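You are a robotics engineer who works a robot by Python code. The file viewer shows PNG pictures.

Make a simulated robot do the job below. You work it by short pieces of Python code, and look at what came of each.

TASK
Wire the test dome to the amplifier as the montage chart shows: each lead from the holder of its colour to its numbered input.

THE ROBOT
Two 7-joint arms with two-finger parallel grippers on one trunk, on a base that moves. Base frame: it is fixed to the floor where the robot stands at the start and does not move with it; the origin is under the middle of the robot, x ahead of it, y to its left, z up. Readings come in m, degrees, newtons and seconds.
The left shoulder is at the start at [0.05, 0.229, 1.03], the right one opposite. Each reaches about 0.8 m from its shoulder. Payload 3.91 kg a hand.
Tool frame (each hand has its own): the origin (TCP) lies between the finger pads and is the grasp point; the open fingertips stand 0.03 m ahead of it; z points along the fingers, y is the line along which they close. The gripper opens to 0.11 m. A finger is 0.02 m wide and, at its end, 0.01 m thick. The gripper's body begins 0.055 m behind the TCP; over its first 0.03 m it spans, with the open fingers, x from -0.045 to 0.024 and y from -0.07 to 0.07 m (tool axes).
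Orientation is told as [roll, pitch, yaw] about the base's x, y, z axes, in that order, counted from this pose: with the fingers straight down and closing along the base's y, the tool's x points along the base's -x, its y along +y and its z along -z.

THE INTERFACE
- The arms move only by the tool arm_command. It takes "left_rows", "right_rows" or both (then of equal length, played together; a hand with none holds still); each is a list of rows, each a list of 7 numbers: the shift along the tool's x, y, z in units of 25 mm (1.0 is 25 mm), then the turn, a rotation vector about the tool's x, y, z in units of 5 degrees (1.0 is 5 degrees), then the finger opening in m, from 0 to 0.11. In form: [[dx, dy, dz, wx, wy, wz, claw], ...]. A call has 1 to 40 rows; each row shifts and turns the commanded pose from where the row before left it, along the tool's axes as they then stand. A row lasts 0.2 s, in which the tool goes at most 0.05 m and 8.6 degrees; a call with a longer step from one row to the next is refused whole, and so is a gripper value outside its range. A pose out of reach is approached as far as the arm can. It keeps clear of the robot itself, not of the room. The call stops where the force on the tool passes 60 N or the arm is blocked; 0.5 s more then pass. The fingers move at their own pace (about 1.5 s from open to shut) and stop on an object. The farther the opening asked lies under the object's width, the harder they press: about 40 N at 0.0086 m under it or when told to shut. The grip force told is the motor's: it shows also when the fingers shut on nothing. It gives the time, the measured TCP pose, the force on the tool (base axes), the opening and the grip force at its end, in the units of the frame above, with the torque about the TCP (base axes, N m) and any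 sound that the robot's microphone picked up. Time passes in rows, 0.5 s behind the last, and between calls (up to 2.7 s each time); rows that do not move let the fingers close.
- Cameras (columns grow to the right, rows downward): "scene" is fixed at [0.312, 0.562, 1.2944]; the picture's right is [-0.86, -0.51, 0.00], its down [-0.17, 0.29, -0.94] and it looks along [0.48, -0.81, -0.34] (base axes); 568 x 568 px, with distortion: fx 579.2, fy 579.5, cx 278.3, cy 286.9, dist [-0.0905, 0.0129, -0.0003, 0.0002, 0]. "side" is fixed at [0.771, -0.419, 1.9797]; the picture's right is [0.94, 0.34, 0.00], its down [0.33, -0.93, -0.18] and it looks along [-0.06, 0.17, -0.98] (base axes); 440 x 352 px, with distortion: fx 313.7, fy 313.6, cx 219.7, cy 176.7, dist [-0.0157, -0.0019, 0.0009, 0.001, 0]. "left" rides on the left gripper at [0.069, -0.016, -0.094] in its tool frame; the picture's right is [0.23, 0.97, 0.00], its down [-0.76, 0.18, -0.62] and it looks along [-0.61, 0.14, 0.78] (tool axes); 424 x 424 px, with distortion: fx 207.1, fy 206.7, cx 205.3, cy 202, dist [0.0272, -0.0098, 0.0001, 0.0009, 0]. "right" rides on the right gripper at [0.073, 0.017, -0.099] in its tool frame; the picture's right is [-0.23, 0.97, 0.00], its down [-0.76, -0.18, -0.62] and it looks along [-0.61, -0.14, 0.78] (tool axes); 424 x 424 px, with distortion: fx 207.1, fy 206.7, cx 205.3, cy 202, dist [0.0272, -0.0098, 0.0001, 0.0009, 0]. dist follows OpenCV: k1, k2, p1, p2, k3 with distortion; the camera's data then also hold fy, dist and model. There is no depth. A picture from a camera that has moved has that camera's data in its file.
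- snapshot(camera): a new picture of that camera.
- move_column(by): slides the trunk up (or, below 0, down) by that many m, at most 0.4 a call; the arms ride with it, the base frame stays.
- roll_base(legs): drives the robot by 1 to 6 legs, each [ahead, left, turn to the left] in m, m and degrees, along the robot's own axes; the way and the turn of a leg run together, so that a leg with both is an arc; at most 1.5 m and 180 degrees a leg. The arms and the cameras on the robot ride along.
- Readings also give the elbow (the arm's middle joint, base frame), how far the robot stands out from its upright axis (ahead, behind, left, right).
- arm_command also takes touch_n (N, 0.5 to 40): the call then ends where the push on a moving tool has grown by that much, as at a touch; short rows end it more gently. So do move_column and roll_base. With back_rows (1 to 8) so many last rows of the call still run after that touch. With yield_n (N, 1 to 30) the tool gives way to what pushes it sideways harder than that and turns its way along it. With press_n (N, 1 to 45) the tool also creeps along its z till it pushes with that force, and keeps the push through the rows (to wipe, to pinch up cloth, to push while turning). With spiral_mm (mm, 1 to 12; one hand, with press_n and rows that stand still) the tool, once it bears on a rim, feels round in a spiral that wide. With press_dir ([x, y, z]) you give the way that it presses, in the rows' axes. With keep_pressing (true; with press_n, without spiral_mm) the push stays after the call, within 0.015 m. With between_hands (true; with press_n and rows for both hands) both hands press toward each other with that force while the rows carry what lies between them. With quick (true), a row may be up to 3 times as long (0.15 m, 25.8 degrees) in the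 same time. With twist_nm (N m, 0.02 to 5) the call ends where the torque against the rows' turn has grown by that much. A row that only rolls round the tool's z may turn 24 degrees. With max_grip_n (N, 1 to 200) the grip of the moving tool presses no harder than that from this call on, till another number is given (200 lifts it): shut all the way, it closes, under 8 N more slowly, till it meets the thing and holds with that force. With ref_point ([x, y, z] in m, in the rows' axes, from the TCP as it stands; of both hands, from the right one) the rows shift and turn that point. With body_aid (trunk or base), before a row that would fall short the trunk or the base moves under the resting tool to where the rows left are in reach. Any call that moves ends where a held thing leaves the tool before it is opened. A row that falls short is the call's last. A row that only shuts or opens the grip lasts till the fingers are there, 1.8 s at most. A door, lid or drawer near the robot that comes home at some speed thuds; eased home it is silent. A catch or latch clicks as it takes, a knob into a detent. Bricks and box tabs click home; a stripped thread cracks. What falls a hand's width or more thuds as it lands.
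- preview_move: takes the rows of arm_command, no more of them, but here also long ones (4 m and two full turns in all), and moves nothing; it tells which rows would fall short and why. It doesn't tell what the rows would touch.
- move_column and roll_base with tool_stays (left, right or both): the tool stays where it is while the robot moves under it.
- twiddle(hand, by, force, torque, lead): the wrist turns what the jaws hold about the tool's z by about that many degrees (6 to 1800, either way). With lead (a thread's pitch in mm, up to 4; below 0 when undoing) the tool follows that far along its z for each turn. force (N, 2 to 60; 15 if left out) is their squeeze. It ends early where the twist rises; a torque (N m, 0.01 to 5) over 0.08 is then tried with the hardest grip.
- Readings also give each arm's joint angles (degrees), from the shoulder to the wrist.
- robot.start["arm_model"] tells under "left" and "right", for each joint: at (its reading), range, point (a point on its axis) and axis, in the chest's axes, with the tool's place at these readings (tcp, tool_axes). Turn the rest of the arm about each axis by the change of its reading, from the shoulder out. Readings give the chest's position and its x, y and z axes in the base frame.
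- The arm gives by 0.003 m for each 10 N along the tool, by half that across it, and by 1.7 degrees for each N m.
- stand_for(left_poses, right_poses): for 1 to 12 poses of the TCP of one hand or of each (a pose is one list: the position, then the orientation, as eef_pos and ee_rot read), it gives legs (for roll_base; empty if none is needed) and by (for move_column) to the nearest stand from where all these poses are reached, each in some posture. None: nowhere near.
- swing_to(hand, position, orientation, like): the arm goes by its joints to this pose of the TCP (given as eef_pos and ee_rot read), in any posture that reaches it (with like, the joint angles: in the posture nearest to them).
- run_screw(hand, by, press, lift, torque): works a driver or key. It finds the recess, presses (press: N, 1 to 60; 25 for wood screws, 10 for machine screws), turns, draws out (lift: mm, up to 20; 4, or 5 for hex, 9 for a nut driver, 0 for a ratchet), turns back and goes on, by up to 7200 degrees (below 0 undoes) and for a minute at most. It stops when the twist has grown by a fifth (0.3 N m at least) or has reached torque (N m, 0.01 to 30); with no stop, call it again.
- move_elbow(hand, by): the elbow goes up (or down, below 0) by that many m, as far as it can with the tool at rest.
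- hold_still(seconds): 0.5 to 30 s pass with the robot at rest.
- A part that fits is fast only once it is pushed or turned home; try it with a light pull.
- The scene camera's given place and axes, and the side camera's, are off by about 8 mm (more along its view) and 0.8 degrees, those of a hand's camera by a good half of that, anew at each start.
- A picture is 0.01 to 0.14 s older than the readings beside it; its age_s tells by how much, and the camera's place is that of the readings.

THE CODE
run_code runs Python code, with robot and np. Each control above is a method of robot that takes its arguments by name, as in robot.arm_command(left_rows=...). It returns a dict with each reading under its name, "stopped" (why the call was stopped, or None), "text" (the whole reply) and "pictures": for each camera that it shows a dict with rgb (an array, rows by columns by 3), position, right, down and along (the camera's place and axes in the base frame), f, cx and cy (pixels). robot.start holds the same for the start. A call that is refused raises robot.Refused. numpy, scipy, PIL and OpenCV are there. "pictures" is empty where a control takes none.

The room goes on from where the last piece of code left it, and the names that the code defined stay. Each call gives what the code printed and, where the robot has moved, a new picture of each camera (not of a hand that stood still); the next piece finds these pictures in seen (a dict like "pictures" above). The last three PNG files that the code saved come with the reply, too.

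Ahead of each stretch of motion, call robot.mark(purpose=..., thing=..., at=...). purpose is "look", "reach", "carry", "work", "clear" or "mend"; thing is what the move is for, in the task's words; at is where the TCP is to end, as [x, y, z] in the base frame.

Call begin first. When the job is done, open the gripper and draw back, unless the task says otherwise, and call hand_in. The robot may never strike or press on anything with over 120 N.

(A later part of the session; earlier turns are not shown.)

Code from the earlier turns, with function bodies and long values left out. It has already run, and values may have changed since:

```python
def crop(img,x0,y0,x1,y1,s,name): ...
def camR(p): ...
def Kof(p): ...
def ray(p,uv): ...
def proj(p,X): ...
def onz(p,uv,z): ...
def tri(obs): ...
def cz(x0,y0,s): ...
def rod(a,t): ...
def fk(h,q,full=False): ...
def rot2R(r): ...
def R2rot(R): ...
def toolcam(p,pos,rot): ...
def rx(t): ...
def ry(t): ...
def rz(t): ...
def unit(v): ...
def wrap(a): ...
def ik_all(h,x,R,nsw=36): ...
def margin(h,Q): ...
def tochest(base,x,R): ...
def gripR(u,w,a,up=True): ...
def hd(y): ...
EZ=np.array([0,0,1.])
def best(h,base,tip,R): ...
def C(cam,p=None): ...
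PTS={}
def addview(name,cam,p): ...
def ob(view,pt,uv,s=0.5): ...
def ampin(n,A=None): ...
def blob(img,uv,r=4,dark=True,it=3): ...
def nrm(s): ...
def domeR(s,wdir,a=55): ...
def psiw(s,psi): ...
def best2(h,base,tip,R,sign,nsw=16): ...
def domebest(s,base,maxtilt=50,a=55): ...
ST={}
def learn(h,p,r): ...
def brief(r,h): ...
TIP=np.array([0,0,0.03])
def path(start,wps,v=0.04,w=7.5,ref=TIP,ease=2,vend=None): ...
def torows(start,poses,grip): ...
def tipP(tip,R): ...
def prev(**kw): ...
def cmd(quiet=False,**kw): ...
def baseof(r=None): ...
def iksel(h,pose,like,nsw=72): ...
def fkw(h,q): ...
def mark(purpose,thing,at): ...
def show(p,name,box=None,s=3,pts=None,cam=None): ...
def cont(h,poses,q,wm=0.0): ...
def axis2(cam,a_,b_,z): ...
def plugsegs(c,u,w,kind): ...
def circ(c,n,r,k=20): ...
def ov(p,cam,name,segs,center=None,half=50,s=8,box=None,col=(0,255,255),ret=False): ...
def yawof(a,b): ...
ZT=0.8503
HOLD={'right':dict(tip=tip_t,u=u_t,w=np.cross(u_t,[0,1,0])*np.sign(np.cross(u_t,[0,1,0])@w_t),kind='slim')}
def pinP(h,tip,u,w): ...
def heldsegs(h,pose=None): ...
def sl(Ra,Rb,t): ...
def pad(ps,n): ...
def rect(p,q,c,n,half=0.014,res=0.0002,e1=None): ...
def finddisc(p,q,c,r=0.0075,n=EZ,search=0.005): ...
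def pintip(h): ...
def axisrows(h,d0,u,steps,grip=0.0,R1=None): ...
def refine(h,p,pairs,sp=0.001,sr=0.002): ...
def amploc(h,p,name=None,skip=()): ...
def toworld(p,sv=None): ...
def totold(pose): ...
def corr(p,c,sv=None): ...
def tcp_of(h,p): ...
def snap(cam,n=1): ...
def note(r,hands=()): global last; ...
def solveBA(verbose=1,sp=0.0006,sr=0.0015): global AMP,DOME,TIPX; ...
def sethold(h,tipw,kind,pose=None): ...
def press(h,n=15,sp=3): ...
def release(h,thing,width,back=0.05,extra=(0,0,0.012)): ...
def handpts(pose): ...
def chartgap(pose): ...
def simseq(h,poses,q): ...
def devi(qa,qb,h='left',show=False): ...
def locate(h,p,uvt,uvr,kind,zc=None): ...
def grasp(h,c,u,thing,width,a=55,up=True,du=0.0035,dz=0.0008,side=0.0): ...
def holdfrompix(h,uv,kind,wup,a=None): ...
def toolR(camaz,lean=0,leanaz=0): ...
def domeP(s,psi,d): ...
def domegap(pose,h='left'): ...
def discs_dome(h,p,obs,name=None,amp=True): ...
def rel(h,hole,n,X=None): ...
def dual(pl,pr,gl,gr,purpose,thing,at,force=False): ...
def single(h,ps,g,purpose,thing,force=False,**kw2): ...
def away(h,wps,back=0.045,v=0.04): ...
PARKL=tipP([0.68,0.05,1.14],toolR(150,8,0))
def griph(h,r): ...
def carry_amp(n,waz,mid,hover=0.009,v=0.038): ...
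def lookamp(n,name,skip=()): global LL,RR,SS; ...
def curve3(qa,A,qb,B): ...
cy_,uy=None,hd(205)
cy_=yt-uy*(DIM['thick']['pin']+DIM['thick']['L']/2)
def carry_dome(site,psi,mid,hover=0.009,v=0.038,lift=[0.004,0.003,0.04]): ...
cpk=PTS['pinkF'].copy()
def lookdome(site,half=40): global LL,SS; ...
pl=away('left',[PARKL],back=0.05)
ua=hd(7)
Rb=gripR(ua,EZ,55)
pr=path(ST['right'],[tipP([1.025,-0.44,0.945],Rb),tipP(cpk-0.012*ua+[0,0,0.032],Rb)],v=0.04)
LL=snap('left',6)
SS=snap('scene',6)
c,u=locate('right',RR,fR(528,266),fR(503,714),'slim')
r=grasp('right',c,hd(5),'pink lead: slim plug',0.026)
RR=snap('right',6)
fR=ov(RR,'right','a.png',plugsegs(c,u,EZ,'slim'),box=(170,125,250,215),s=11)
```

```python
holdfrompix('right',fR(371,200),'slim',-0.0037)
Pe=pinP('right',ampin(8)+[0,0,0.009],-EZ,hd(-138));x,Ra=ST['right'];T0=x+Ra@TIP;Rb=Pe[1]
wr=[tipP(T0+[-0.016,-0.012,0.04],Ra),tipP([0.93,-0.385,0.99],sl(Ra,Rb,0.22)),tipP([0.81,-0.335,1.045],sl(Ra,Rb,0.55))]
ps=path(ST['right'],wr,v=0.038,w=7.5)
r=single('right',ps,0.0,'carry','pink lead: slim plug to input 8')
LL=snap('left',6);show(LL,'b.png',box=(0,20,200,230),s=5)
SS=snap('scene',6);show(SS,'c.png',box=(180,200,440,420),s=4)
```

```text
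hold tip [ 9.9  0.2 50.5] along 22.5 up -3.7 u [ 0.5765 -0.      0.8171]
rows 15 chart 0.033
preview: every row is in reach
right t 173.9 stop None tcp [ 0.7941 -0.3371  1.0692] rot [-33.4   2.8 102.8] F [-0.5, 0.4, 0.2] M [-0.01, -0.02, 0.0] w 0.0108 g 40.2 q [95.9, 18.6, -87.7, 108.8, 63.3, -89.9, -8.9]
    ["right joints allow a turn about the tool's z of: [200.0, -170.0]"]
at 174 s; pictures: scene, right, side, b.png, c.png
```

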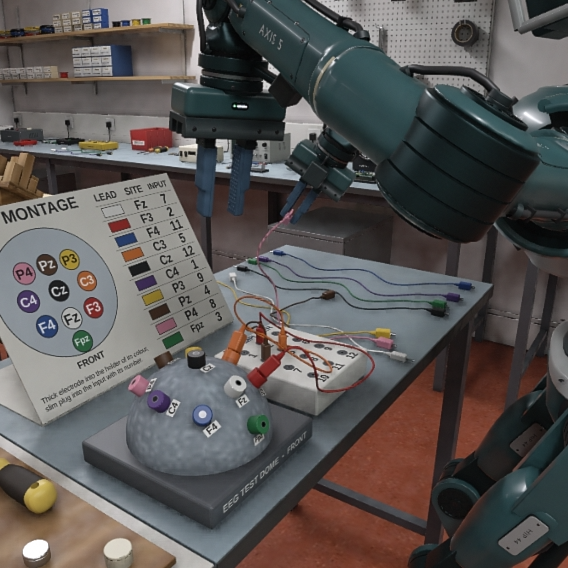

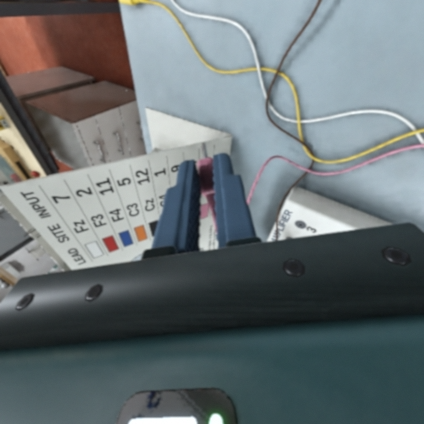

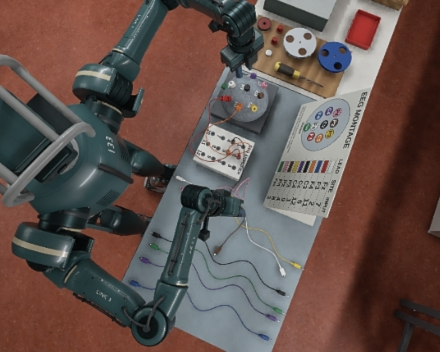

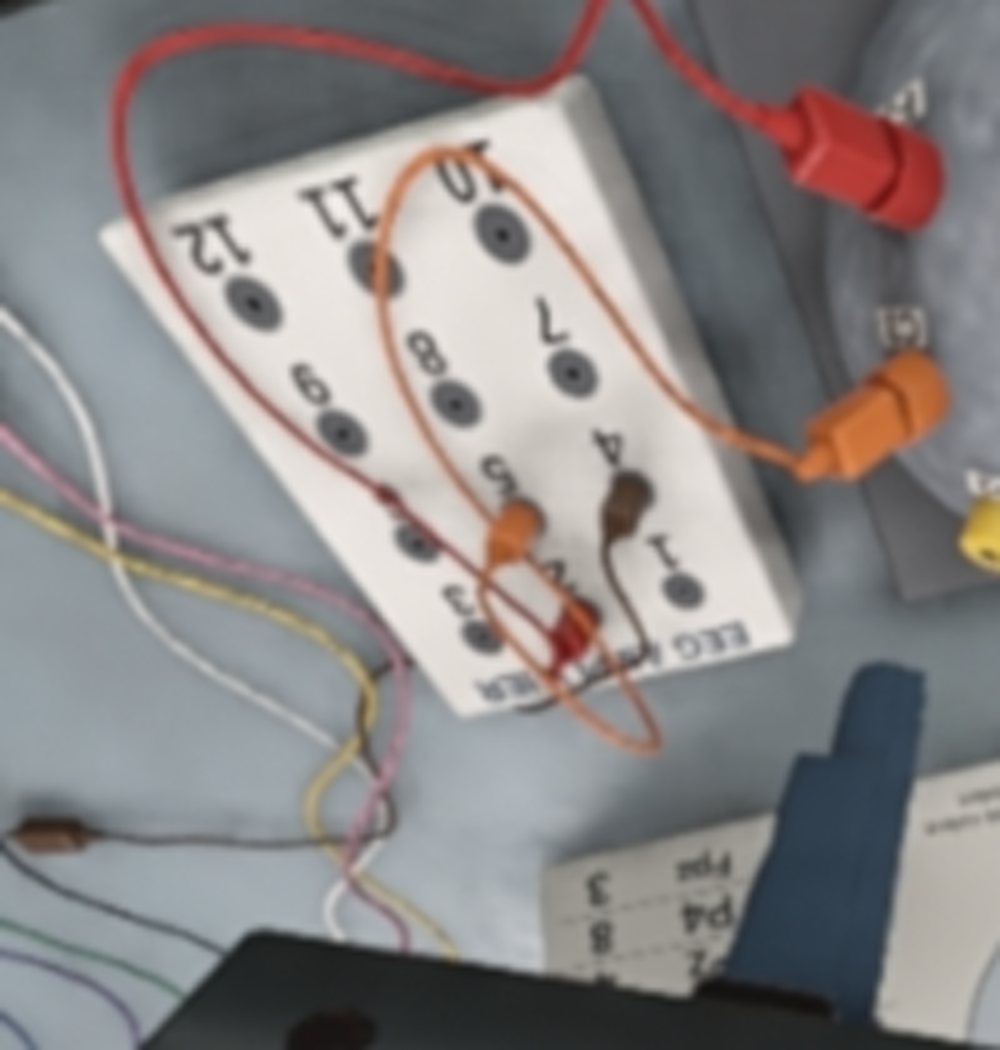

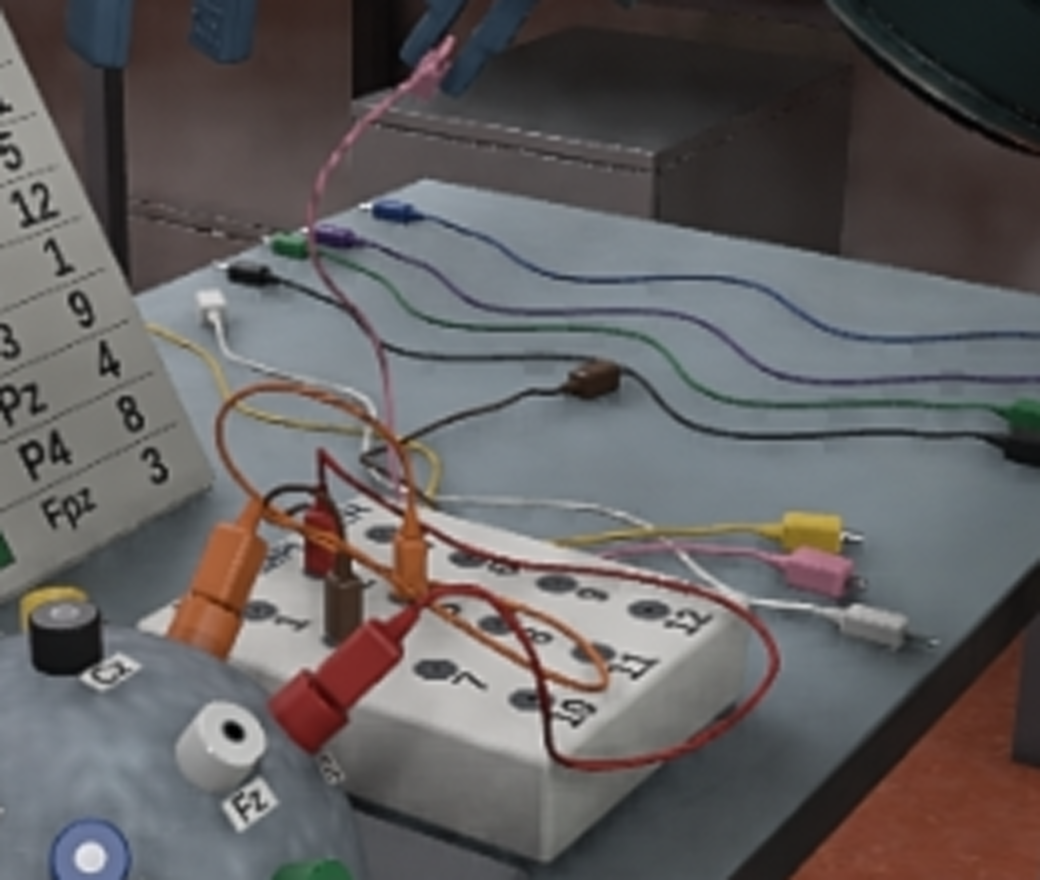

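```python
RR=snap('right',10);RRx=RR
show(RR,'a.png',box=(230,40,340,190),s=7)
show(RR,'b.png',box=(340,90,424,170),s=10)
```

```text
at 174 s; pictures: a.png, b.png
```

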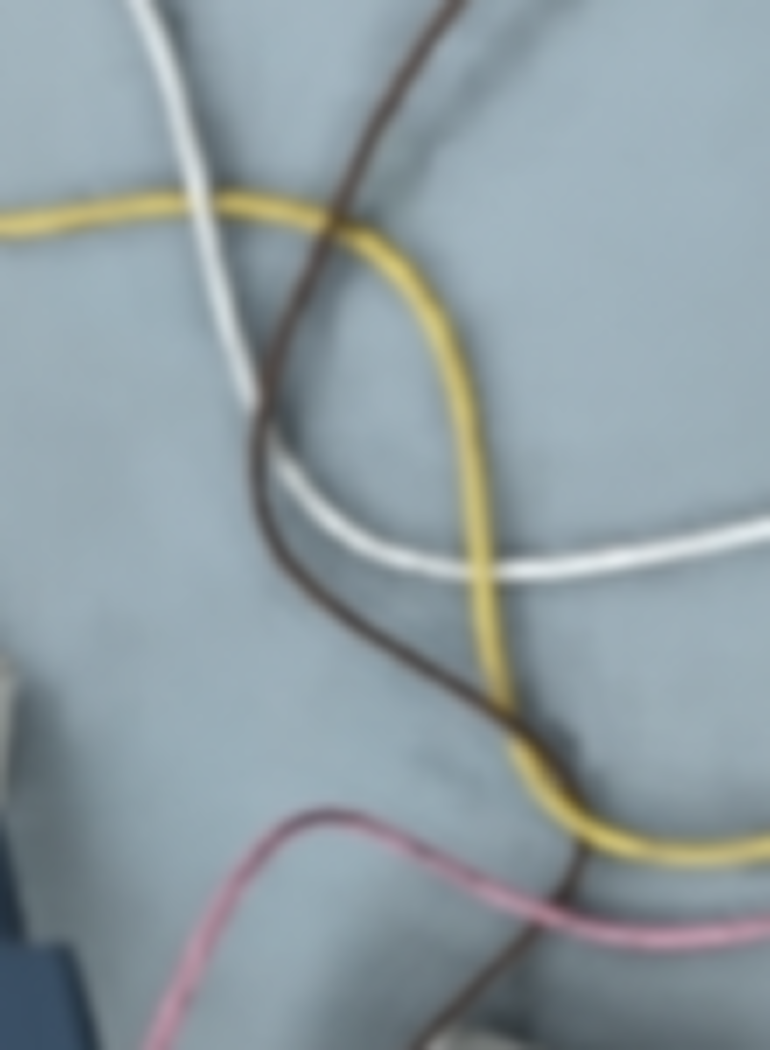

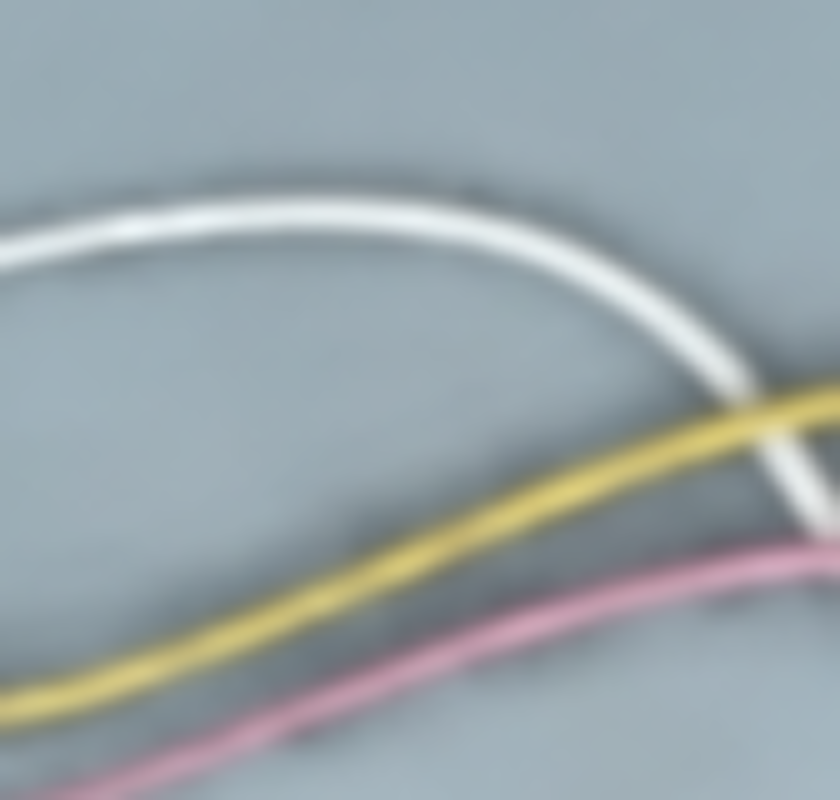

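```python
wr=[tipP([0.715,-0.225,1.03],sl(Ra,Rb,0.9)),pinP('right',ampin(8)+0.004*hd(-138)+[0,0,0.06],-EZ,hd(-138)),pinP('right',ampin(8)+[0,0,0.010],-EZ,hd(-138))]
ps=path(ST['right'],wr,v=0.036,w=7.5)
r=single('right',ps,0.0,'carry','pink lead: slim plug to input 8')
p2,fR,fS,fL=lookamp(8,None)
```

```text
rows 14 chart 0.163
preview: every row is in reach
right t 177.4 stop None tcp [ 0.6462 -0.1414  0.9506] rot [  0.3 -34.8  42.2] F [0.7, 0.2, 0.2] M [0.0, 0.0, 0.03] w 0.0108 g 40.5 q [72.8, -11.0, -91.7, 98.8, 40.4, -83.2, 72.8]
    ["right joints allow a turn about the tool's z of: [130.0, -190.0]"]
discs [6, 7, 10, 12] corr mm [0.5 0.3 0.6] [-0.03 -0.05 -0.07] rms 0.16
side -2.9 up(w) -0.5 height 8.0, tilt 0.4
a.png box (130, 70, 290, 230) s 6
b.png box (259, 298, 349, 388) s 11
c.png box (0, 20, 200, 210) s 5
at 177 s; pictures: scene, right, side, a.png, b.png, c.png
```

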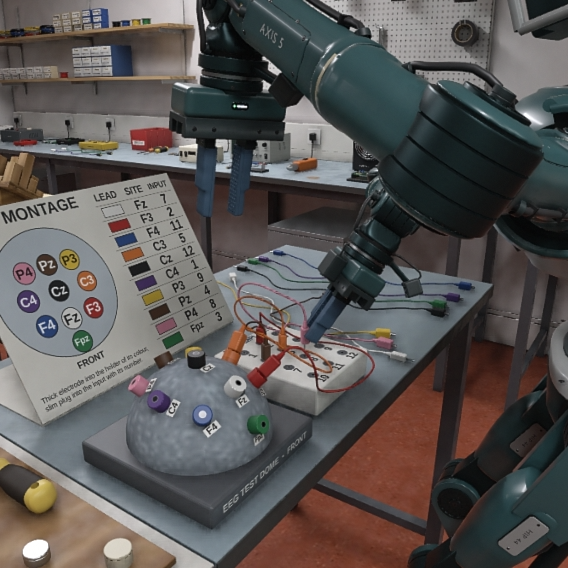

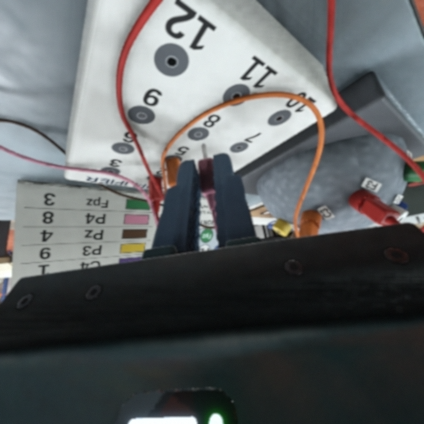

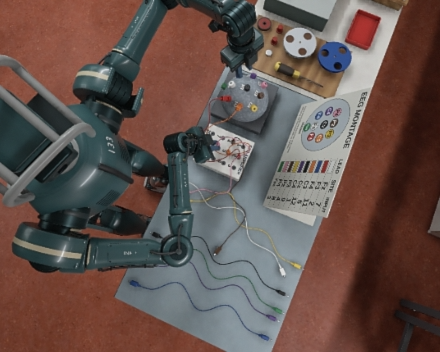

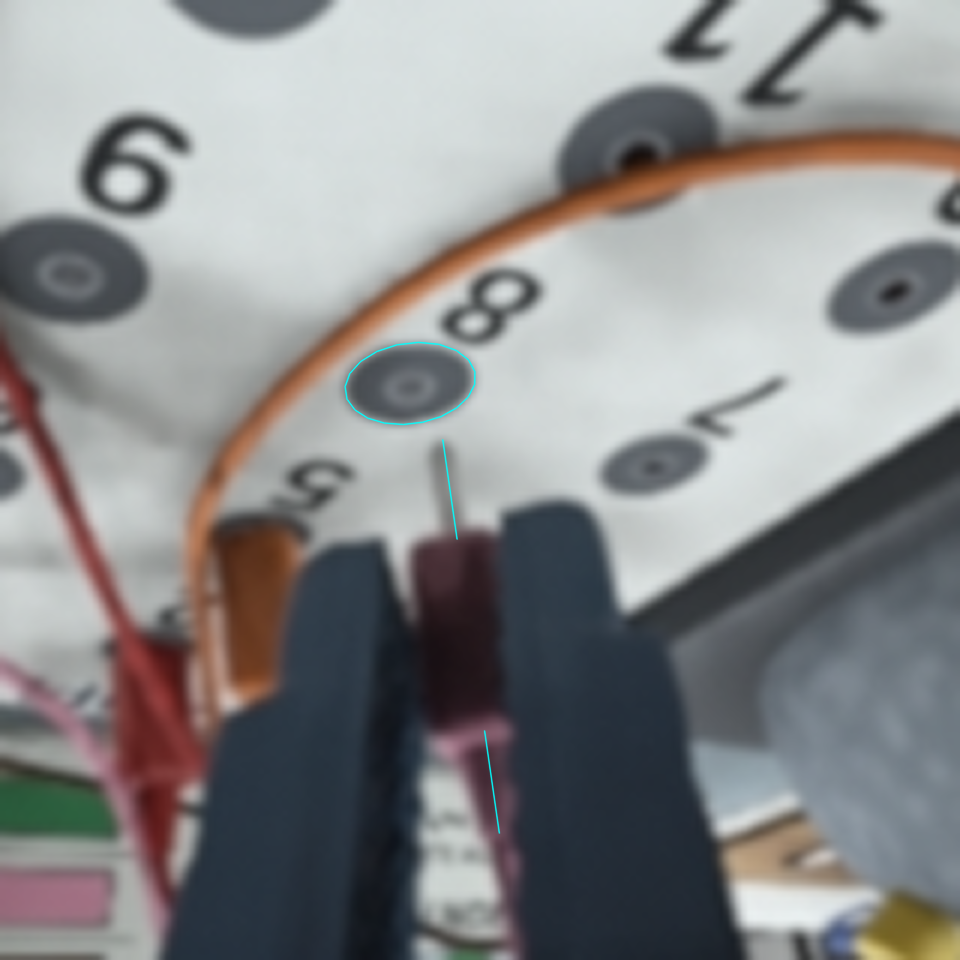

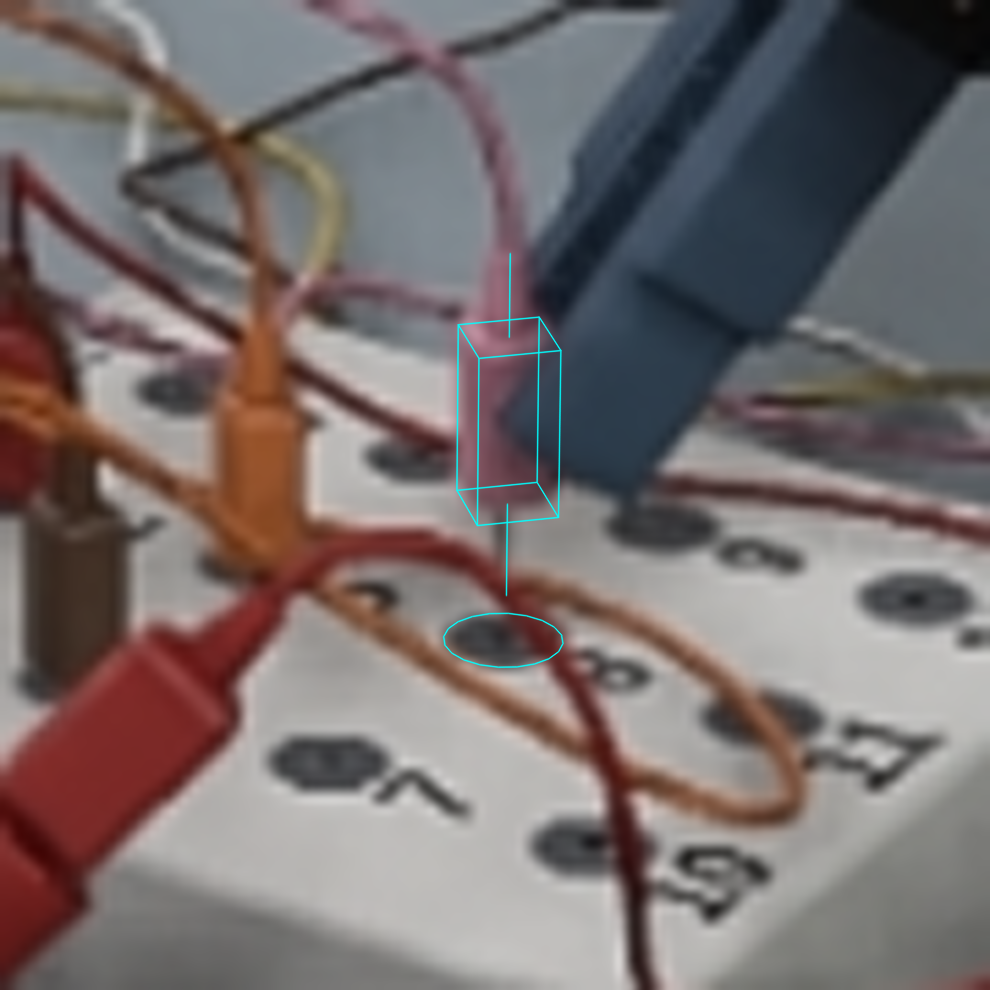

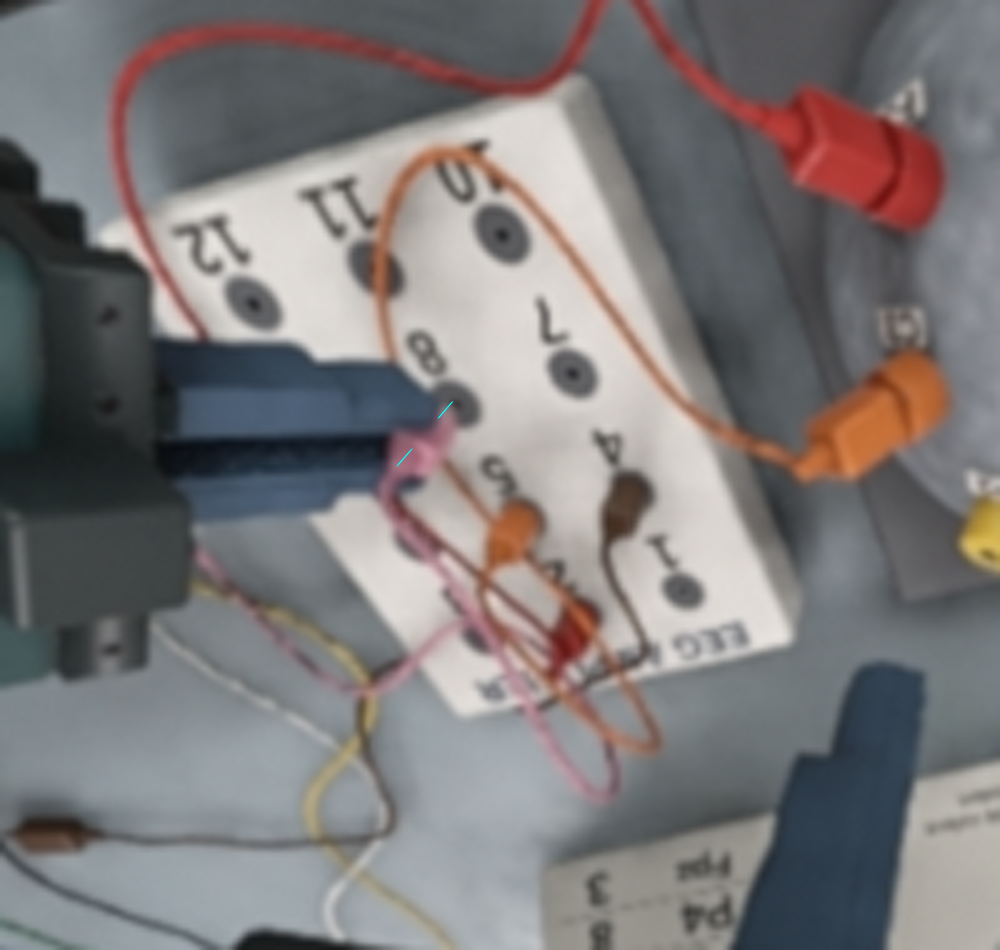

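```python
def nudge(h,hole,n,side,up,down,thing):
    x,R=ST[h];w=R@HOLD[h]['w'];w=unit(w-(w@n)*n);s=np.cross(w,-n)
    d=(side*s+up*w-down*n)/1000
    mark('work',thing,x+d-0.02*n);r=cmd(**{h+'_rows':torows(ST[h],[(x+d,R)],0.0)});print(rel(h,hole,n));return r
r=nudge('right',ampin(8),EZ,2.9,1.0,2.5,'pink lead: slim plug into input 8')
RR=snap('right',4);p2=amploc('right',RR,None);print(rel('right',ampin(8),EZ))
fR=ov(p2,'right','a.png',circ(ampin(8),EZ,0.008)+heldsegs('right')[-2:],box=(160,100,250,190),s=8)
```

```text
right t 177.9 stop None tcp [ 0.6471 -0.1437  0.9486] rot [  0.1 -34.9  42.3] F [1.0, 0.2, 0.4] M [-0.03, 0.01, -0.01] w 0.0108 g 40.0 q [72.6, -10.4, -91.9, 99.4, 40.1, -83.0, 72.9]
    ["right joints allow a turn about the tool's z of: [130.0, -190.0]"]
side -0.3 up(w) 1.2 height 5.8, tilt 0.3
discs [6, 7, 10, 12] corr mm [0.2 0.2 0. ] [ 0.   -0.04 -0.01] rms 0.07
side -0.3 up(w) 1.1 height 6.0, tilt 0.3
a.png box (160, 100, 250, 190) s 8
at 178 s; pictures: scene, right, side, a.png
```

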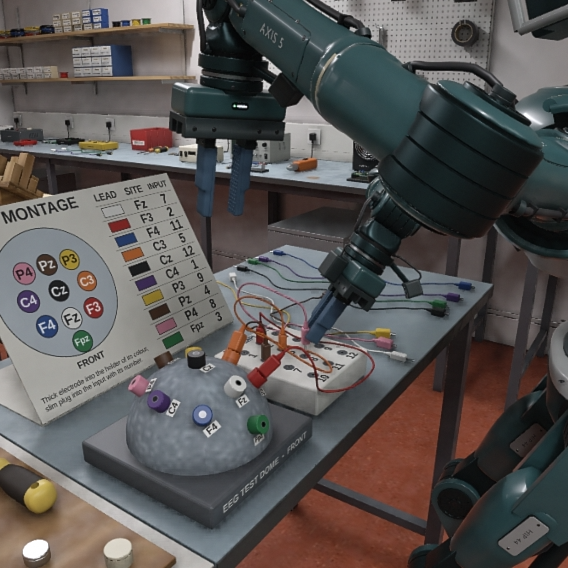

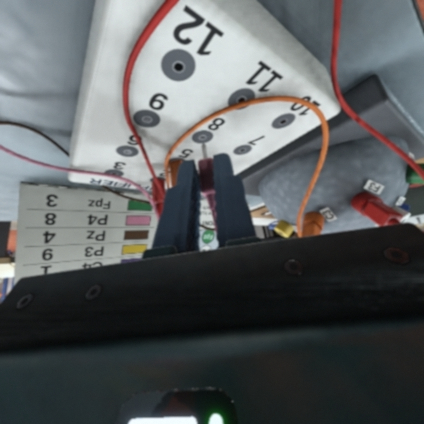

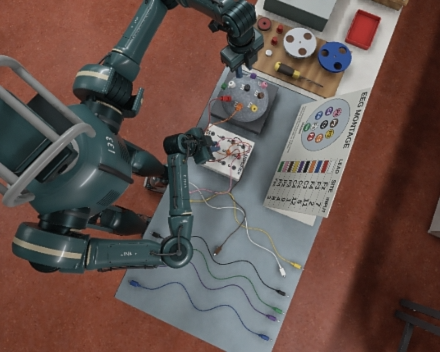

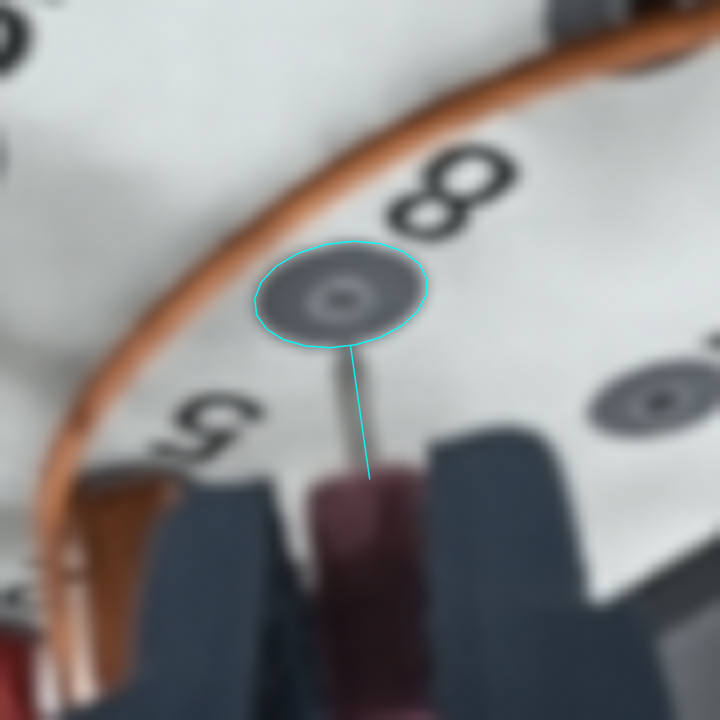

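```python
r=press('right',15,3)
print(rel('right',ampin(8),EZ))
LL=snap('left',6);show(LL,'b.png',box=(0,20,200,230),s=5)
```

```text
right t 182.3 stop stopped in row 2 (right hand): it sank and bears again, or is held from two sides; the commanded pose is now the measured one tcp [ 0.6467 -0.1452  0.9275] rot [  0.  -37.4  41.9] F [-0.9, -0.7, 3.3] M [-0.01, 0.01, 0.02] w 0.0108 g 39.6 q [70.2, -9.8, -95.0, 99.7, 34.5, -81.2, 75.2]
    ["right joints allow a turn about the tool's z of: [130.0, -280.0]", 'the right tool went since the first touch: [-0.001, -0.0009, -0.0062]', 'heard: snap', 'stopped in row 2 (right hand): it sank and bears again, or is held from two sides; the commanded pose is now the measured one']
side 0.8 up(w) 0.4 height -14.3, tilt 2.2
at 182 s; pictures: scene, right, side, b.png
```

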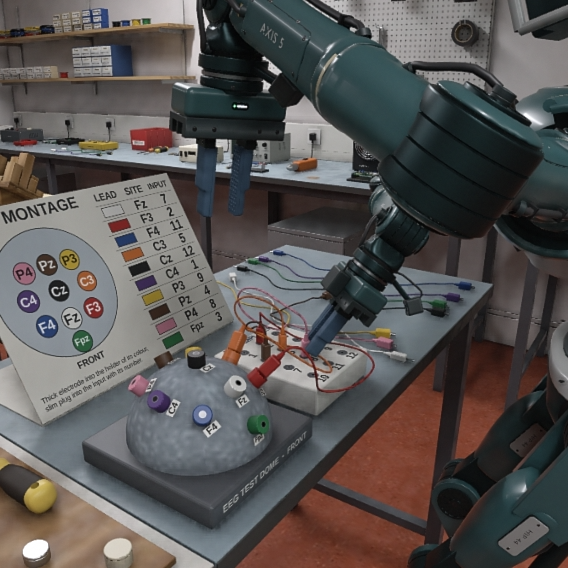

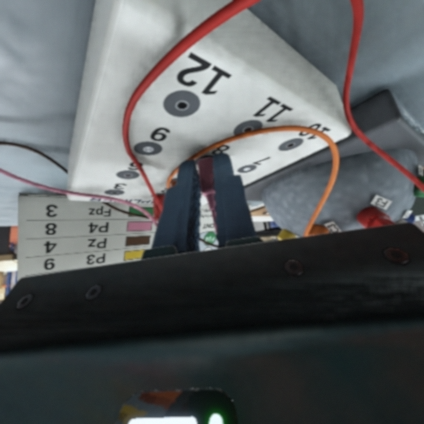

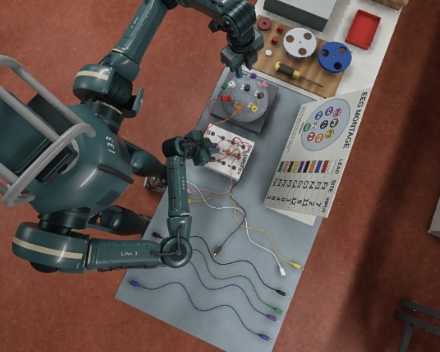

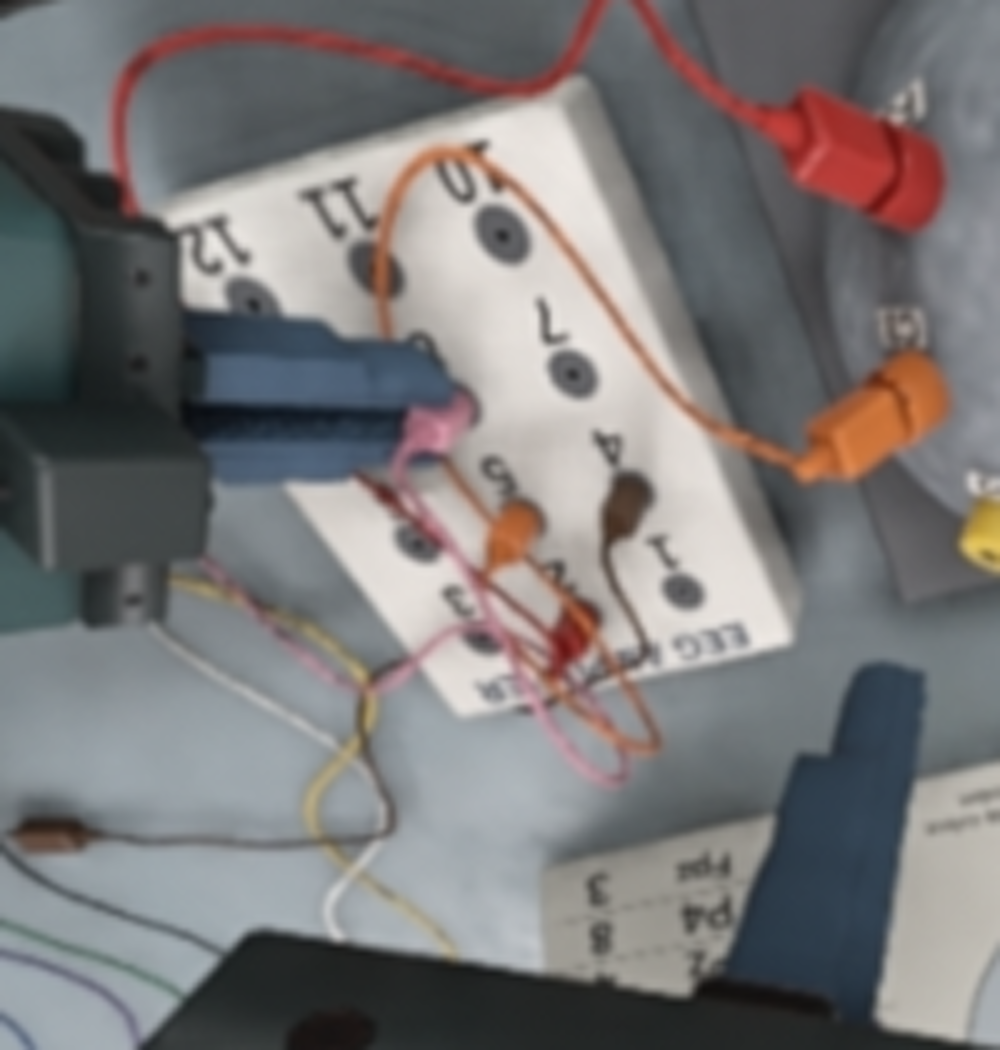

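```python
SS=snap('scene',8)
up_=hd(172);cp=np.array([0.604,-0.304,ZT+0.007])
fS=ov(SS,'scene','c.png',plugsegs(cp,up_,EZ,'thick')+plugsegs(cy_,uy,EZ,'thick'),box=(340,315,420,370),s=12)
print(cy_)
fR=ov(RR,'right','a.png',plugsegs(cp,up_,EZ,'thick'),box=(0,0,424,424),s=1)
```

```text
c.png box (340, 315, 420, 370) s 12
[ 0.6213 -0.3407  0.8573]
a.png box (0, 0, 424, 424) s 1
at 182 s; pictures: c.png, a.png
```

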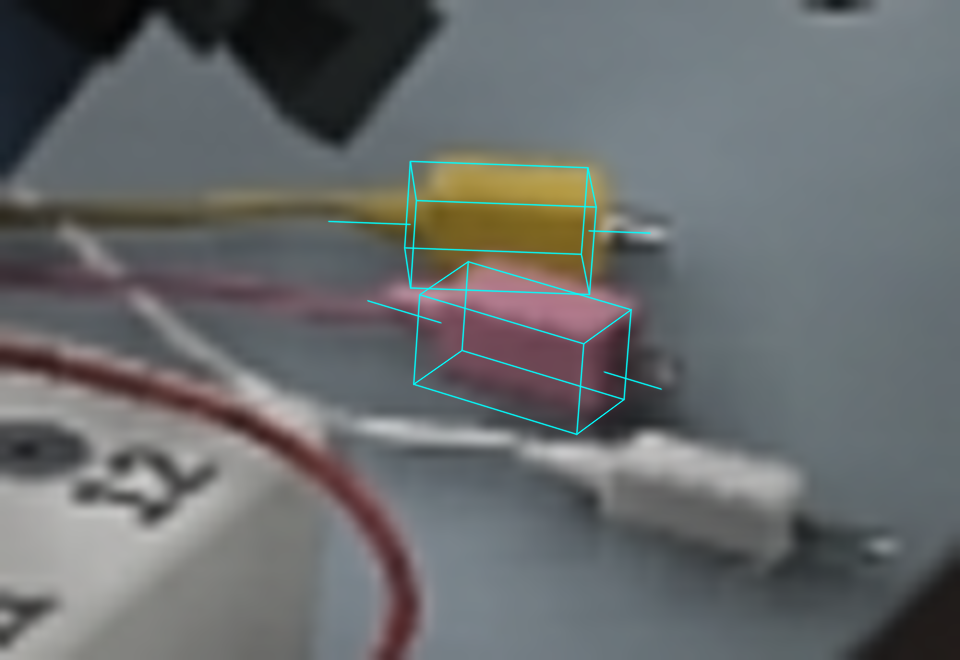

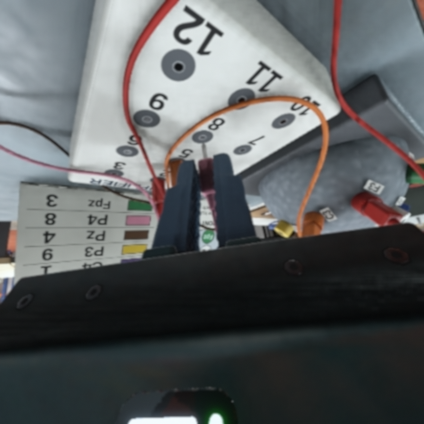

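```python
def swap_in(c0,u0,thing,gl=0.030,gr=0.024,delay=11,wait=([0.99,-0.62,0.98],-10),mid=None):
    Rb=gripR(u0,EZ,55);Ra=ST['left'][1]
    Rr=gripR(hd(wait[1]),EZ,55);Rr0=ST['right'][1];x,R=ST['right'];tb=x+R@TIP-0.045*R[:,2]
    pr=away('right',[tipP([tb[0]+0.03,min(tb[1]-0.09,-0.25),1.02],sl(Rr0,Rr,0.2)),tipP([0.85,-0.47,1.02],sl(Rr0,Rr,0.7)),tipP(wait[0],Rr)],v=0.042)
    H=c0-0.01*u0+[0,0,0.034]
    wl=[tipP([0.665,-0.16,1.10],sl(Ra,Rb,0.5)),tipP(H-0.03*u0+[0,0.012,0.085],sl(Ra,Rb,0.95)),tipP(H,Rb)]
    pl=[ST['left']]*delay+path(ST['left'],wl,v=0.04)
    return dual(pl,pr,gl,gr,'reach',thing,pl[-1][0])
c0=np.array([0.603,-0.308,ZT+0.007]);u0=hd(175)
r=swap_in(c0,u0,'pink lead: thick electrode')
LL=snap('left',6)
fL=ov(LL,'left','a.png',plugsegs(c0,u0,EZ,'thick'),box=(150,120,270,240),s=8)
SS=snap('scene',4);show(SS,'b.png',box=(200,250,440,430),s=5)
```

```text
rows 26 23 hand gap 0.17 chart 0.136
preview: every row is in reach
left t 188.6 stop None tcp [ 0.6377 -0.3131  0.908 ] rot [ 0.4 55.  -4.8] F [0.1, -0.6, -0.3] M [0.02, 0.02, 0.01] w 0.0301 g 0.1 q [86.2, 7.7, -116.1, 77.1, 137.6, -96.4, 51.1]
    ["left joints allow a turn about the tool's z of: [230.0, -140.0]", "right joints allow a turn about the tool's z of: [360.0, -100.0]"]
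right t 188.6 stop None tcp [ 0.9641 -0.6174  0.999 ] rot [  0.4  55.1 170.1] F [-0.6, -0.5, 0.7] M [-0.01, -0.01, -0.02] w 0.0237 g 0.0 q [100.6, 49.0, -117.5, 99.5, 33.2, -56.9, -87.3]
    ["left joints allow a turn about the tool's z of: [230.0, -140.0]", "right joints allow a turn about the tool's z of: [360.0, -100.0]"]
a.png box (150, 120, 270, 240) s 8
at 189 s; pictures: scene, right, left, side, a.png, b.png
```

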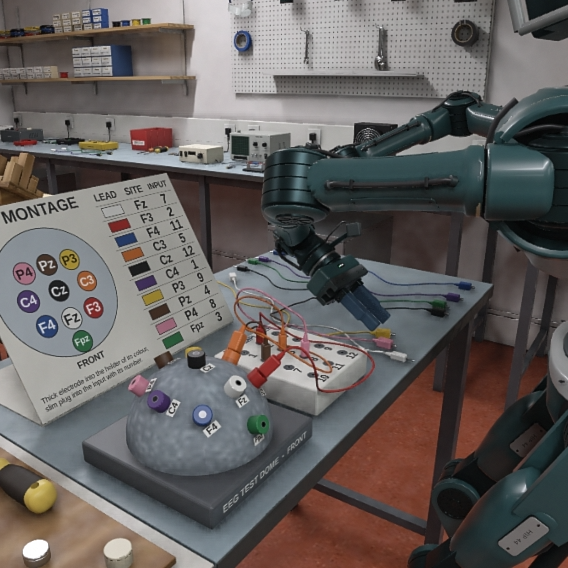

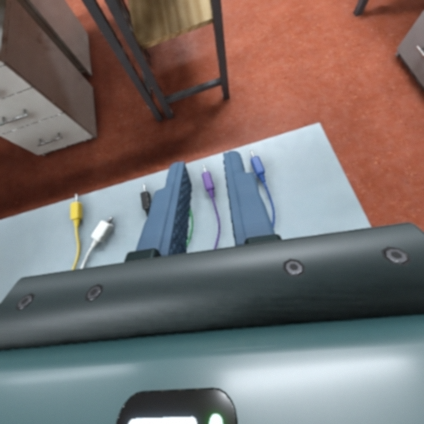

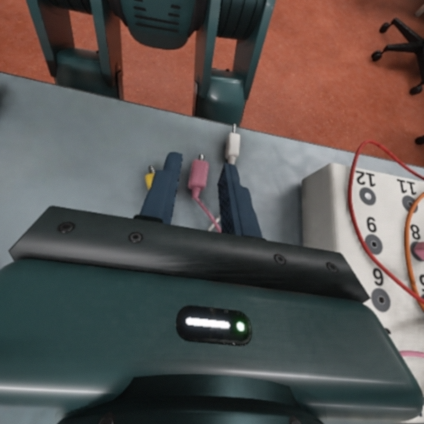

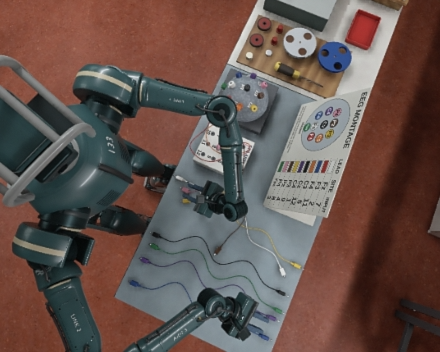

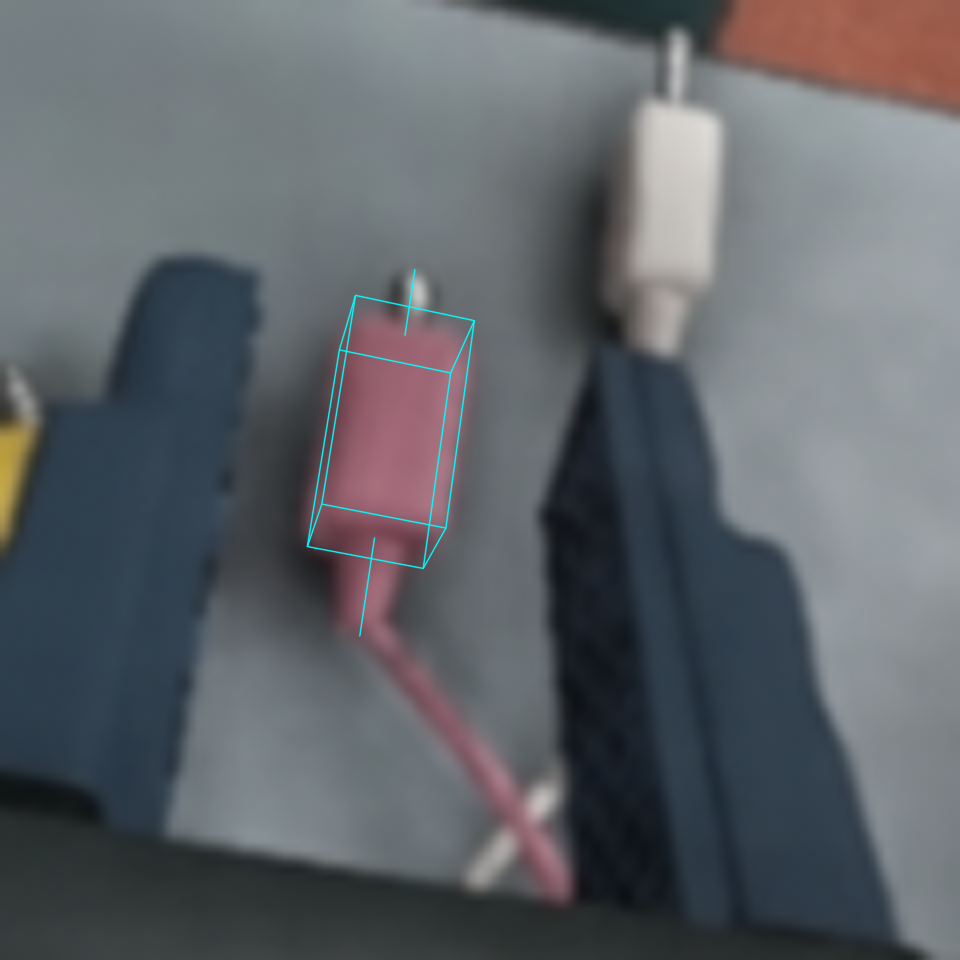

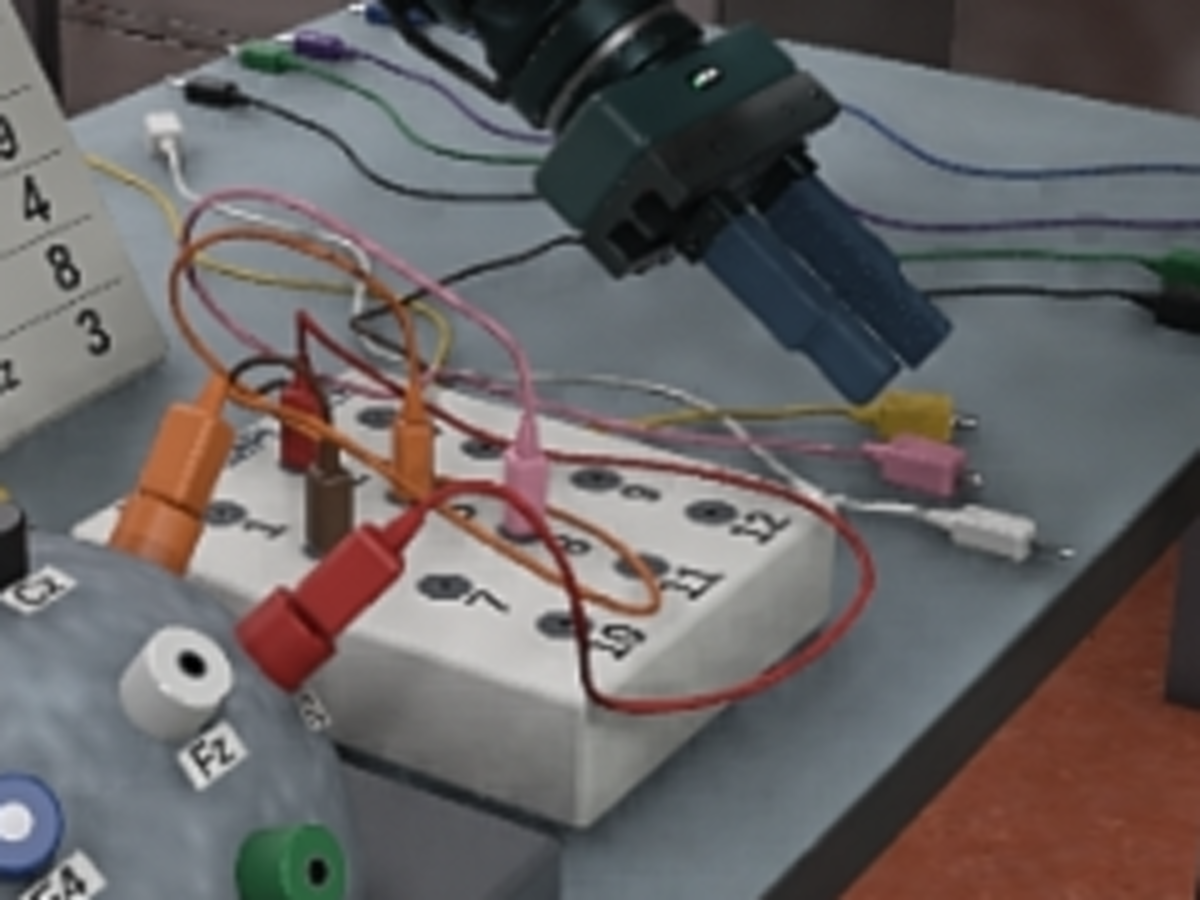

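```python
c,u=locate('left',LL,fL(414,270),fL(359,632),'thick')
r=grasp('left',c,u,'pink lead: thick electrode',0.028)
hh=griph('left',r)
LL=snap('left',6)
fL=ov(LL,'left','a.png',plugsegs(c,u,EZ,'thick'),box=(165,130,245,220),s=11)
```

```text
centre [ 0.6029 -0.308   0.8573] yaw 174.9 length 46.4 of 47.0
left t 190.8 stop None tcp [ 0.6228 -0.3087  0.8765] rot [ 0.4 55.  -4.9] F [-0.8, 0.2, 0.0] M [0.0, -0.01, -0.02] w 0.0137 g 40.1 q [83.6, 7.9, -118.2, 78.2, 135.8, -92.9, 50.3]
    ["left joints allow a turn about the tool's z of: [230.0, -140.0]"]
tip-T [-1.1  1.4 -0. ]
tip heights 9.0 9.5
a.png box (165, 130, 245, 220) s 11
at 191 s; pictures: scene, left, side, a.png
```

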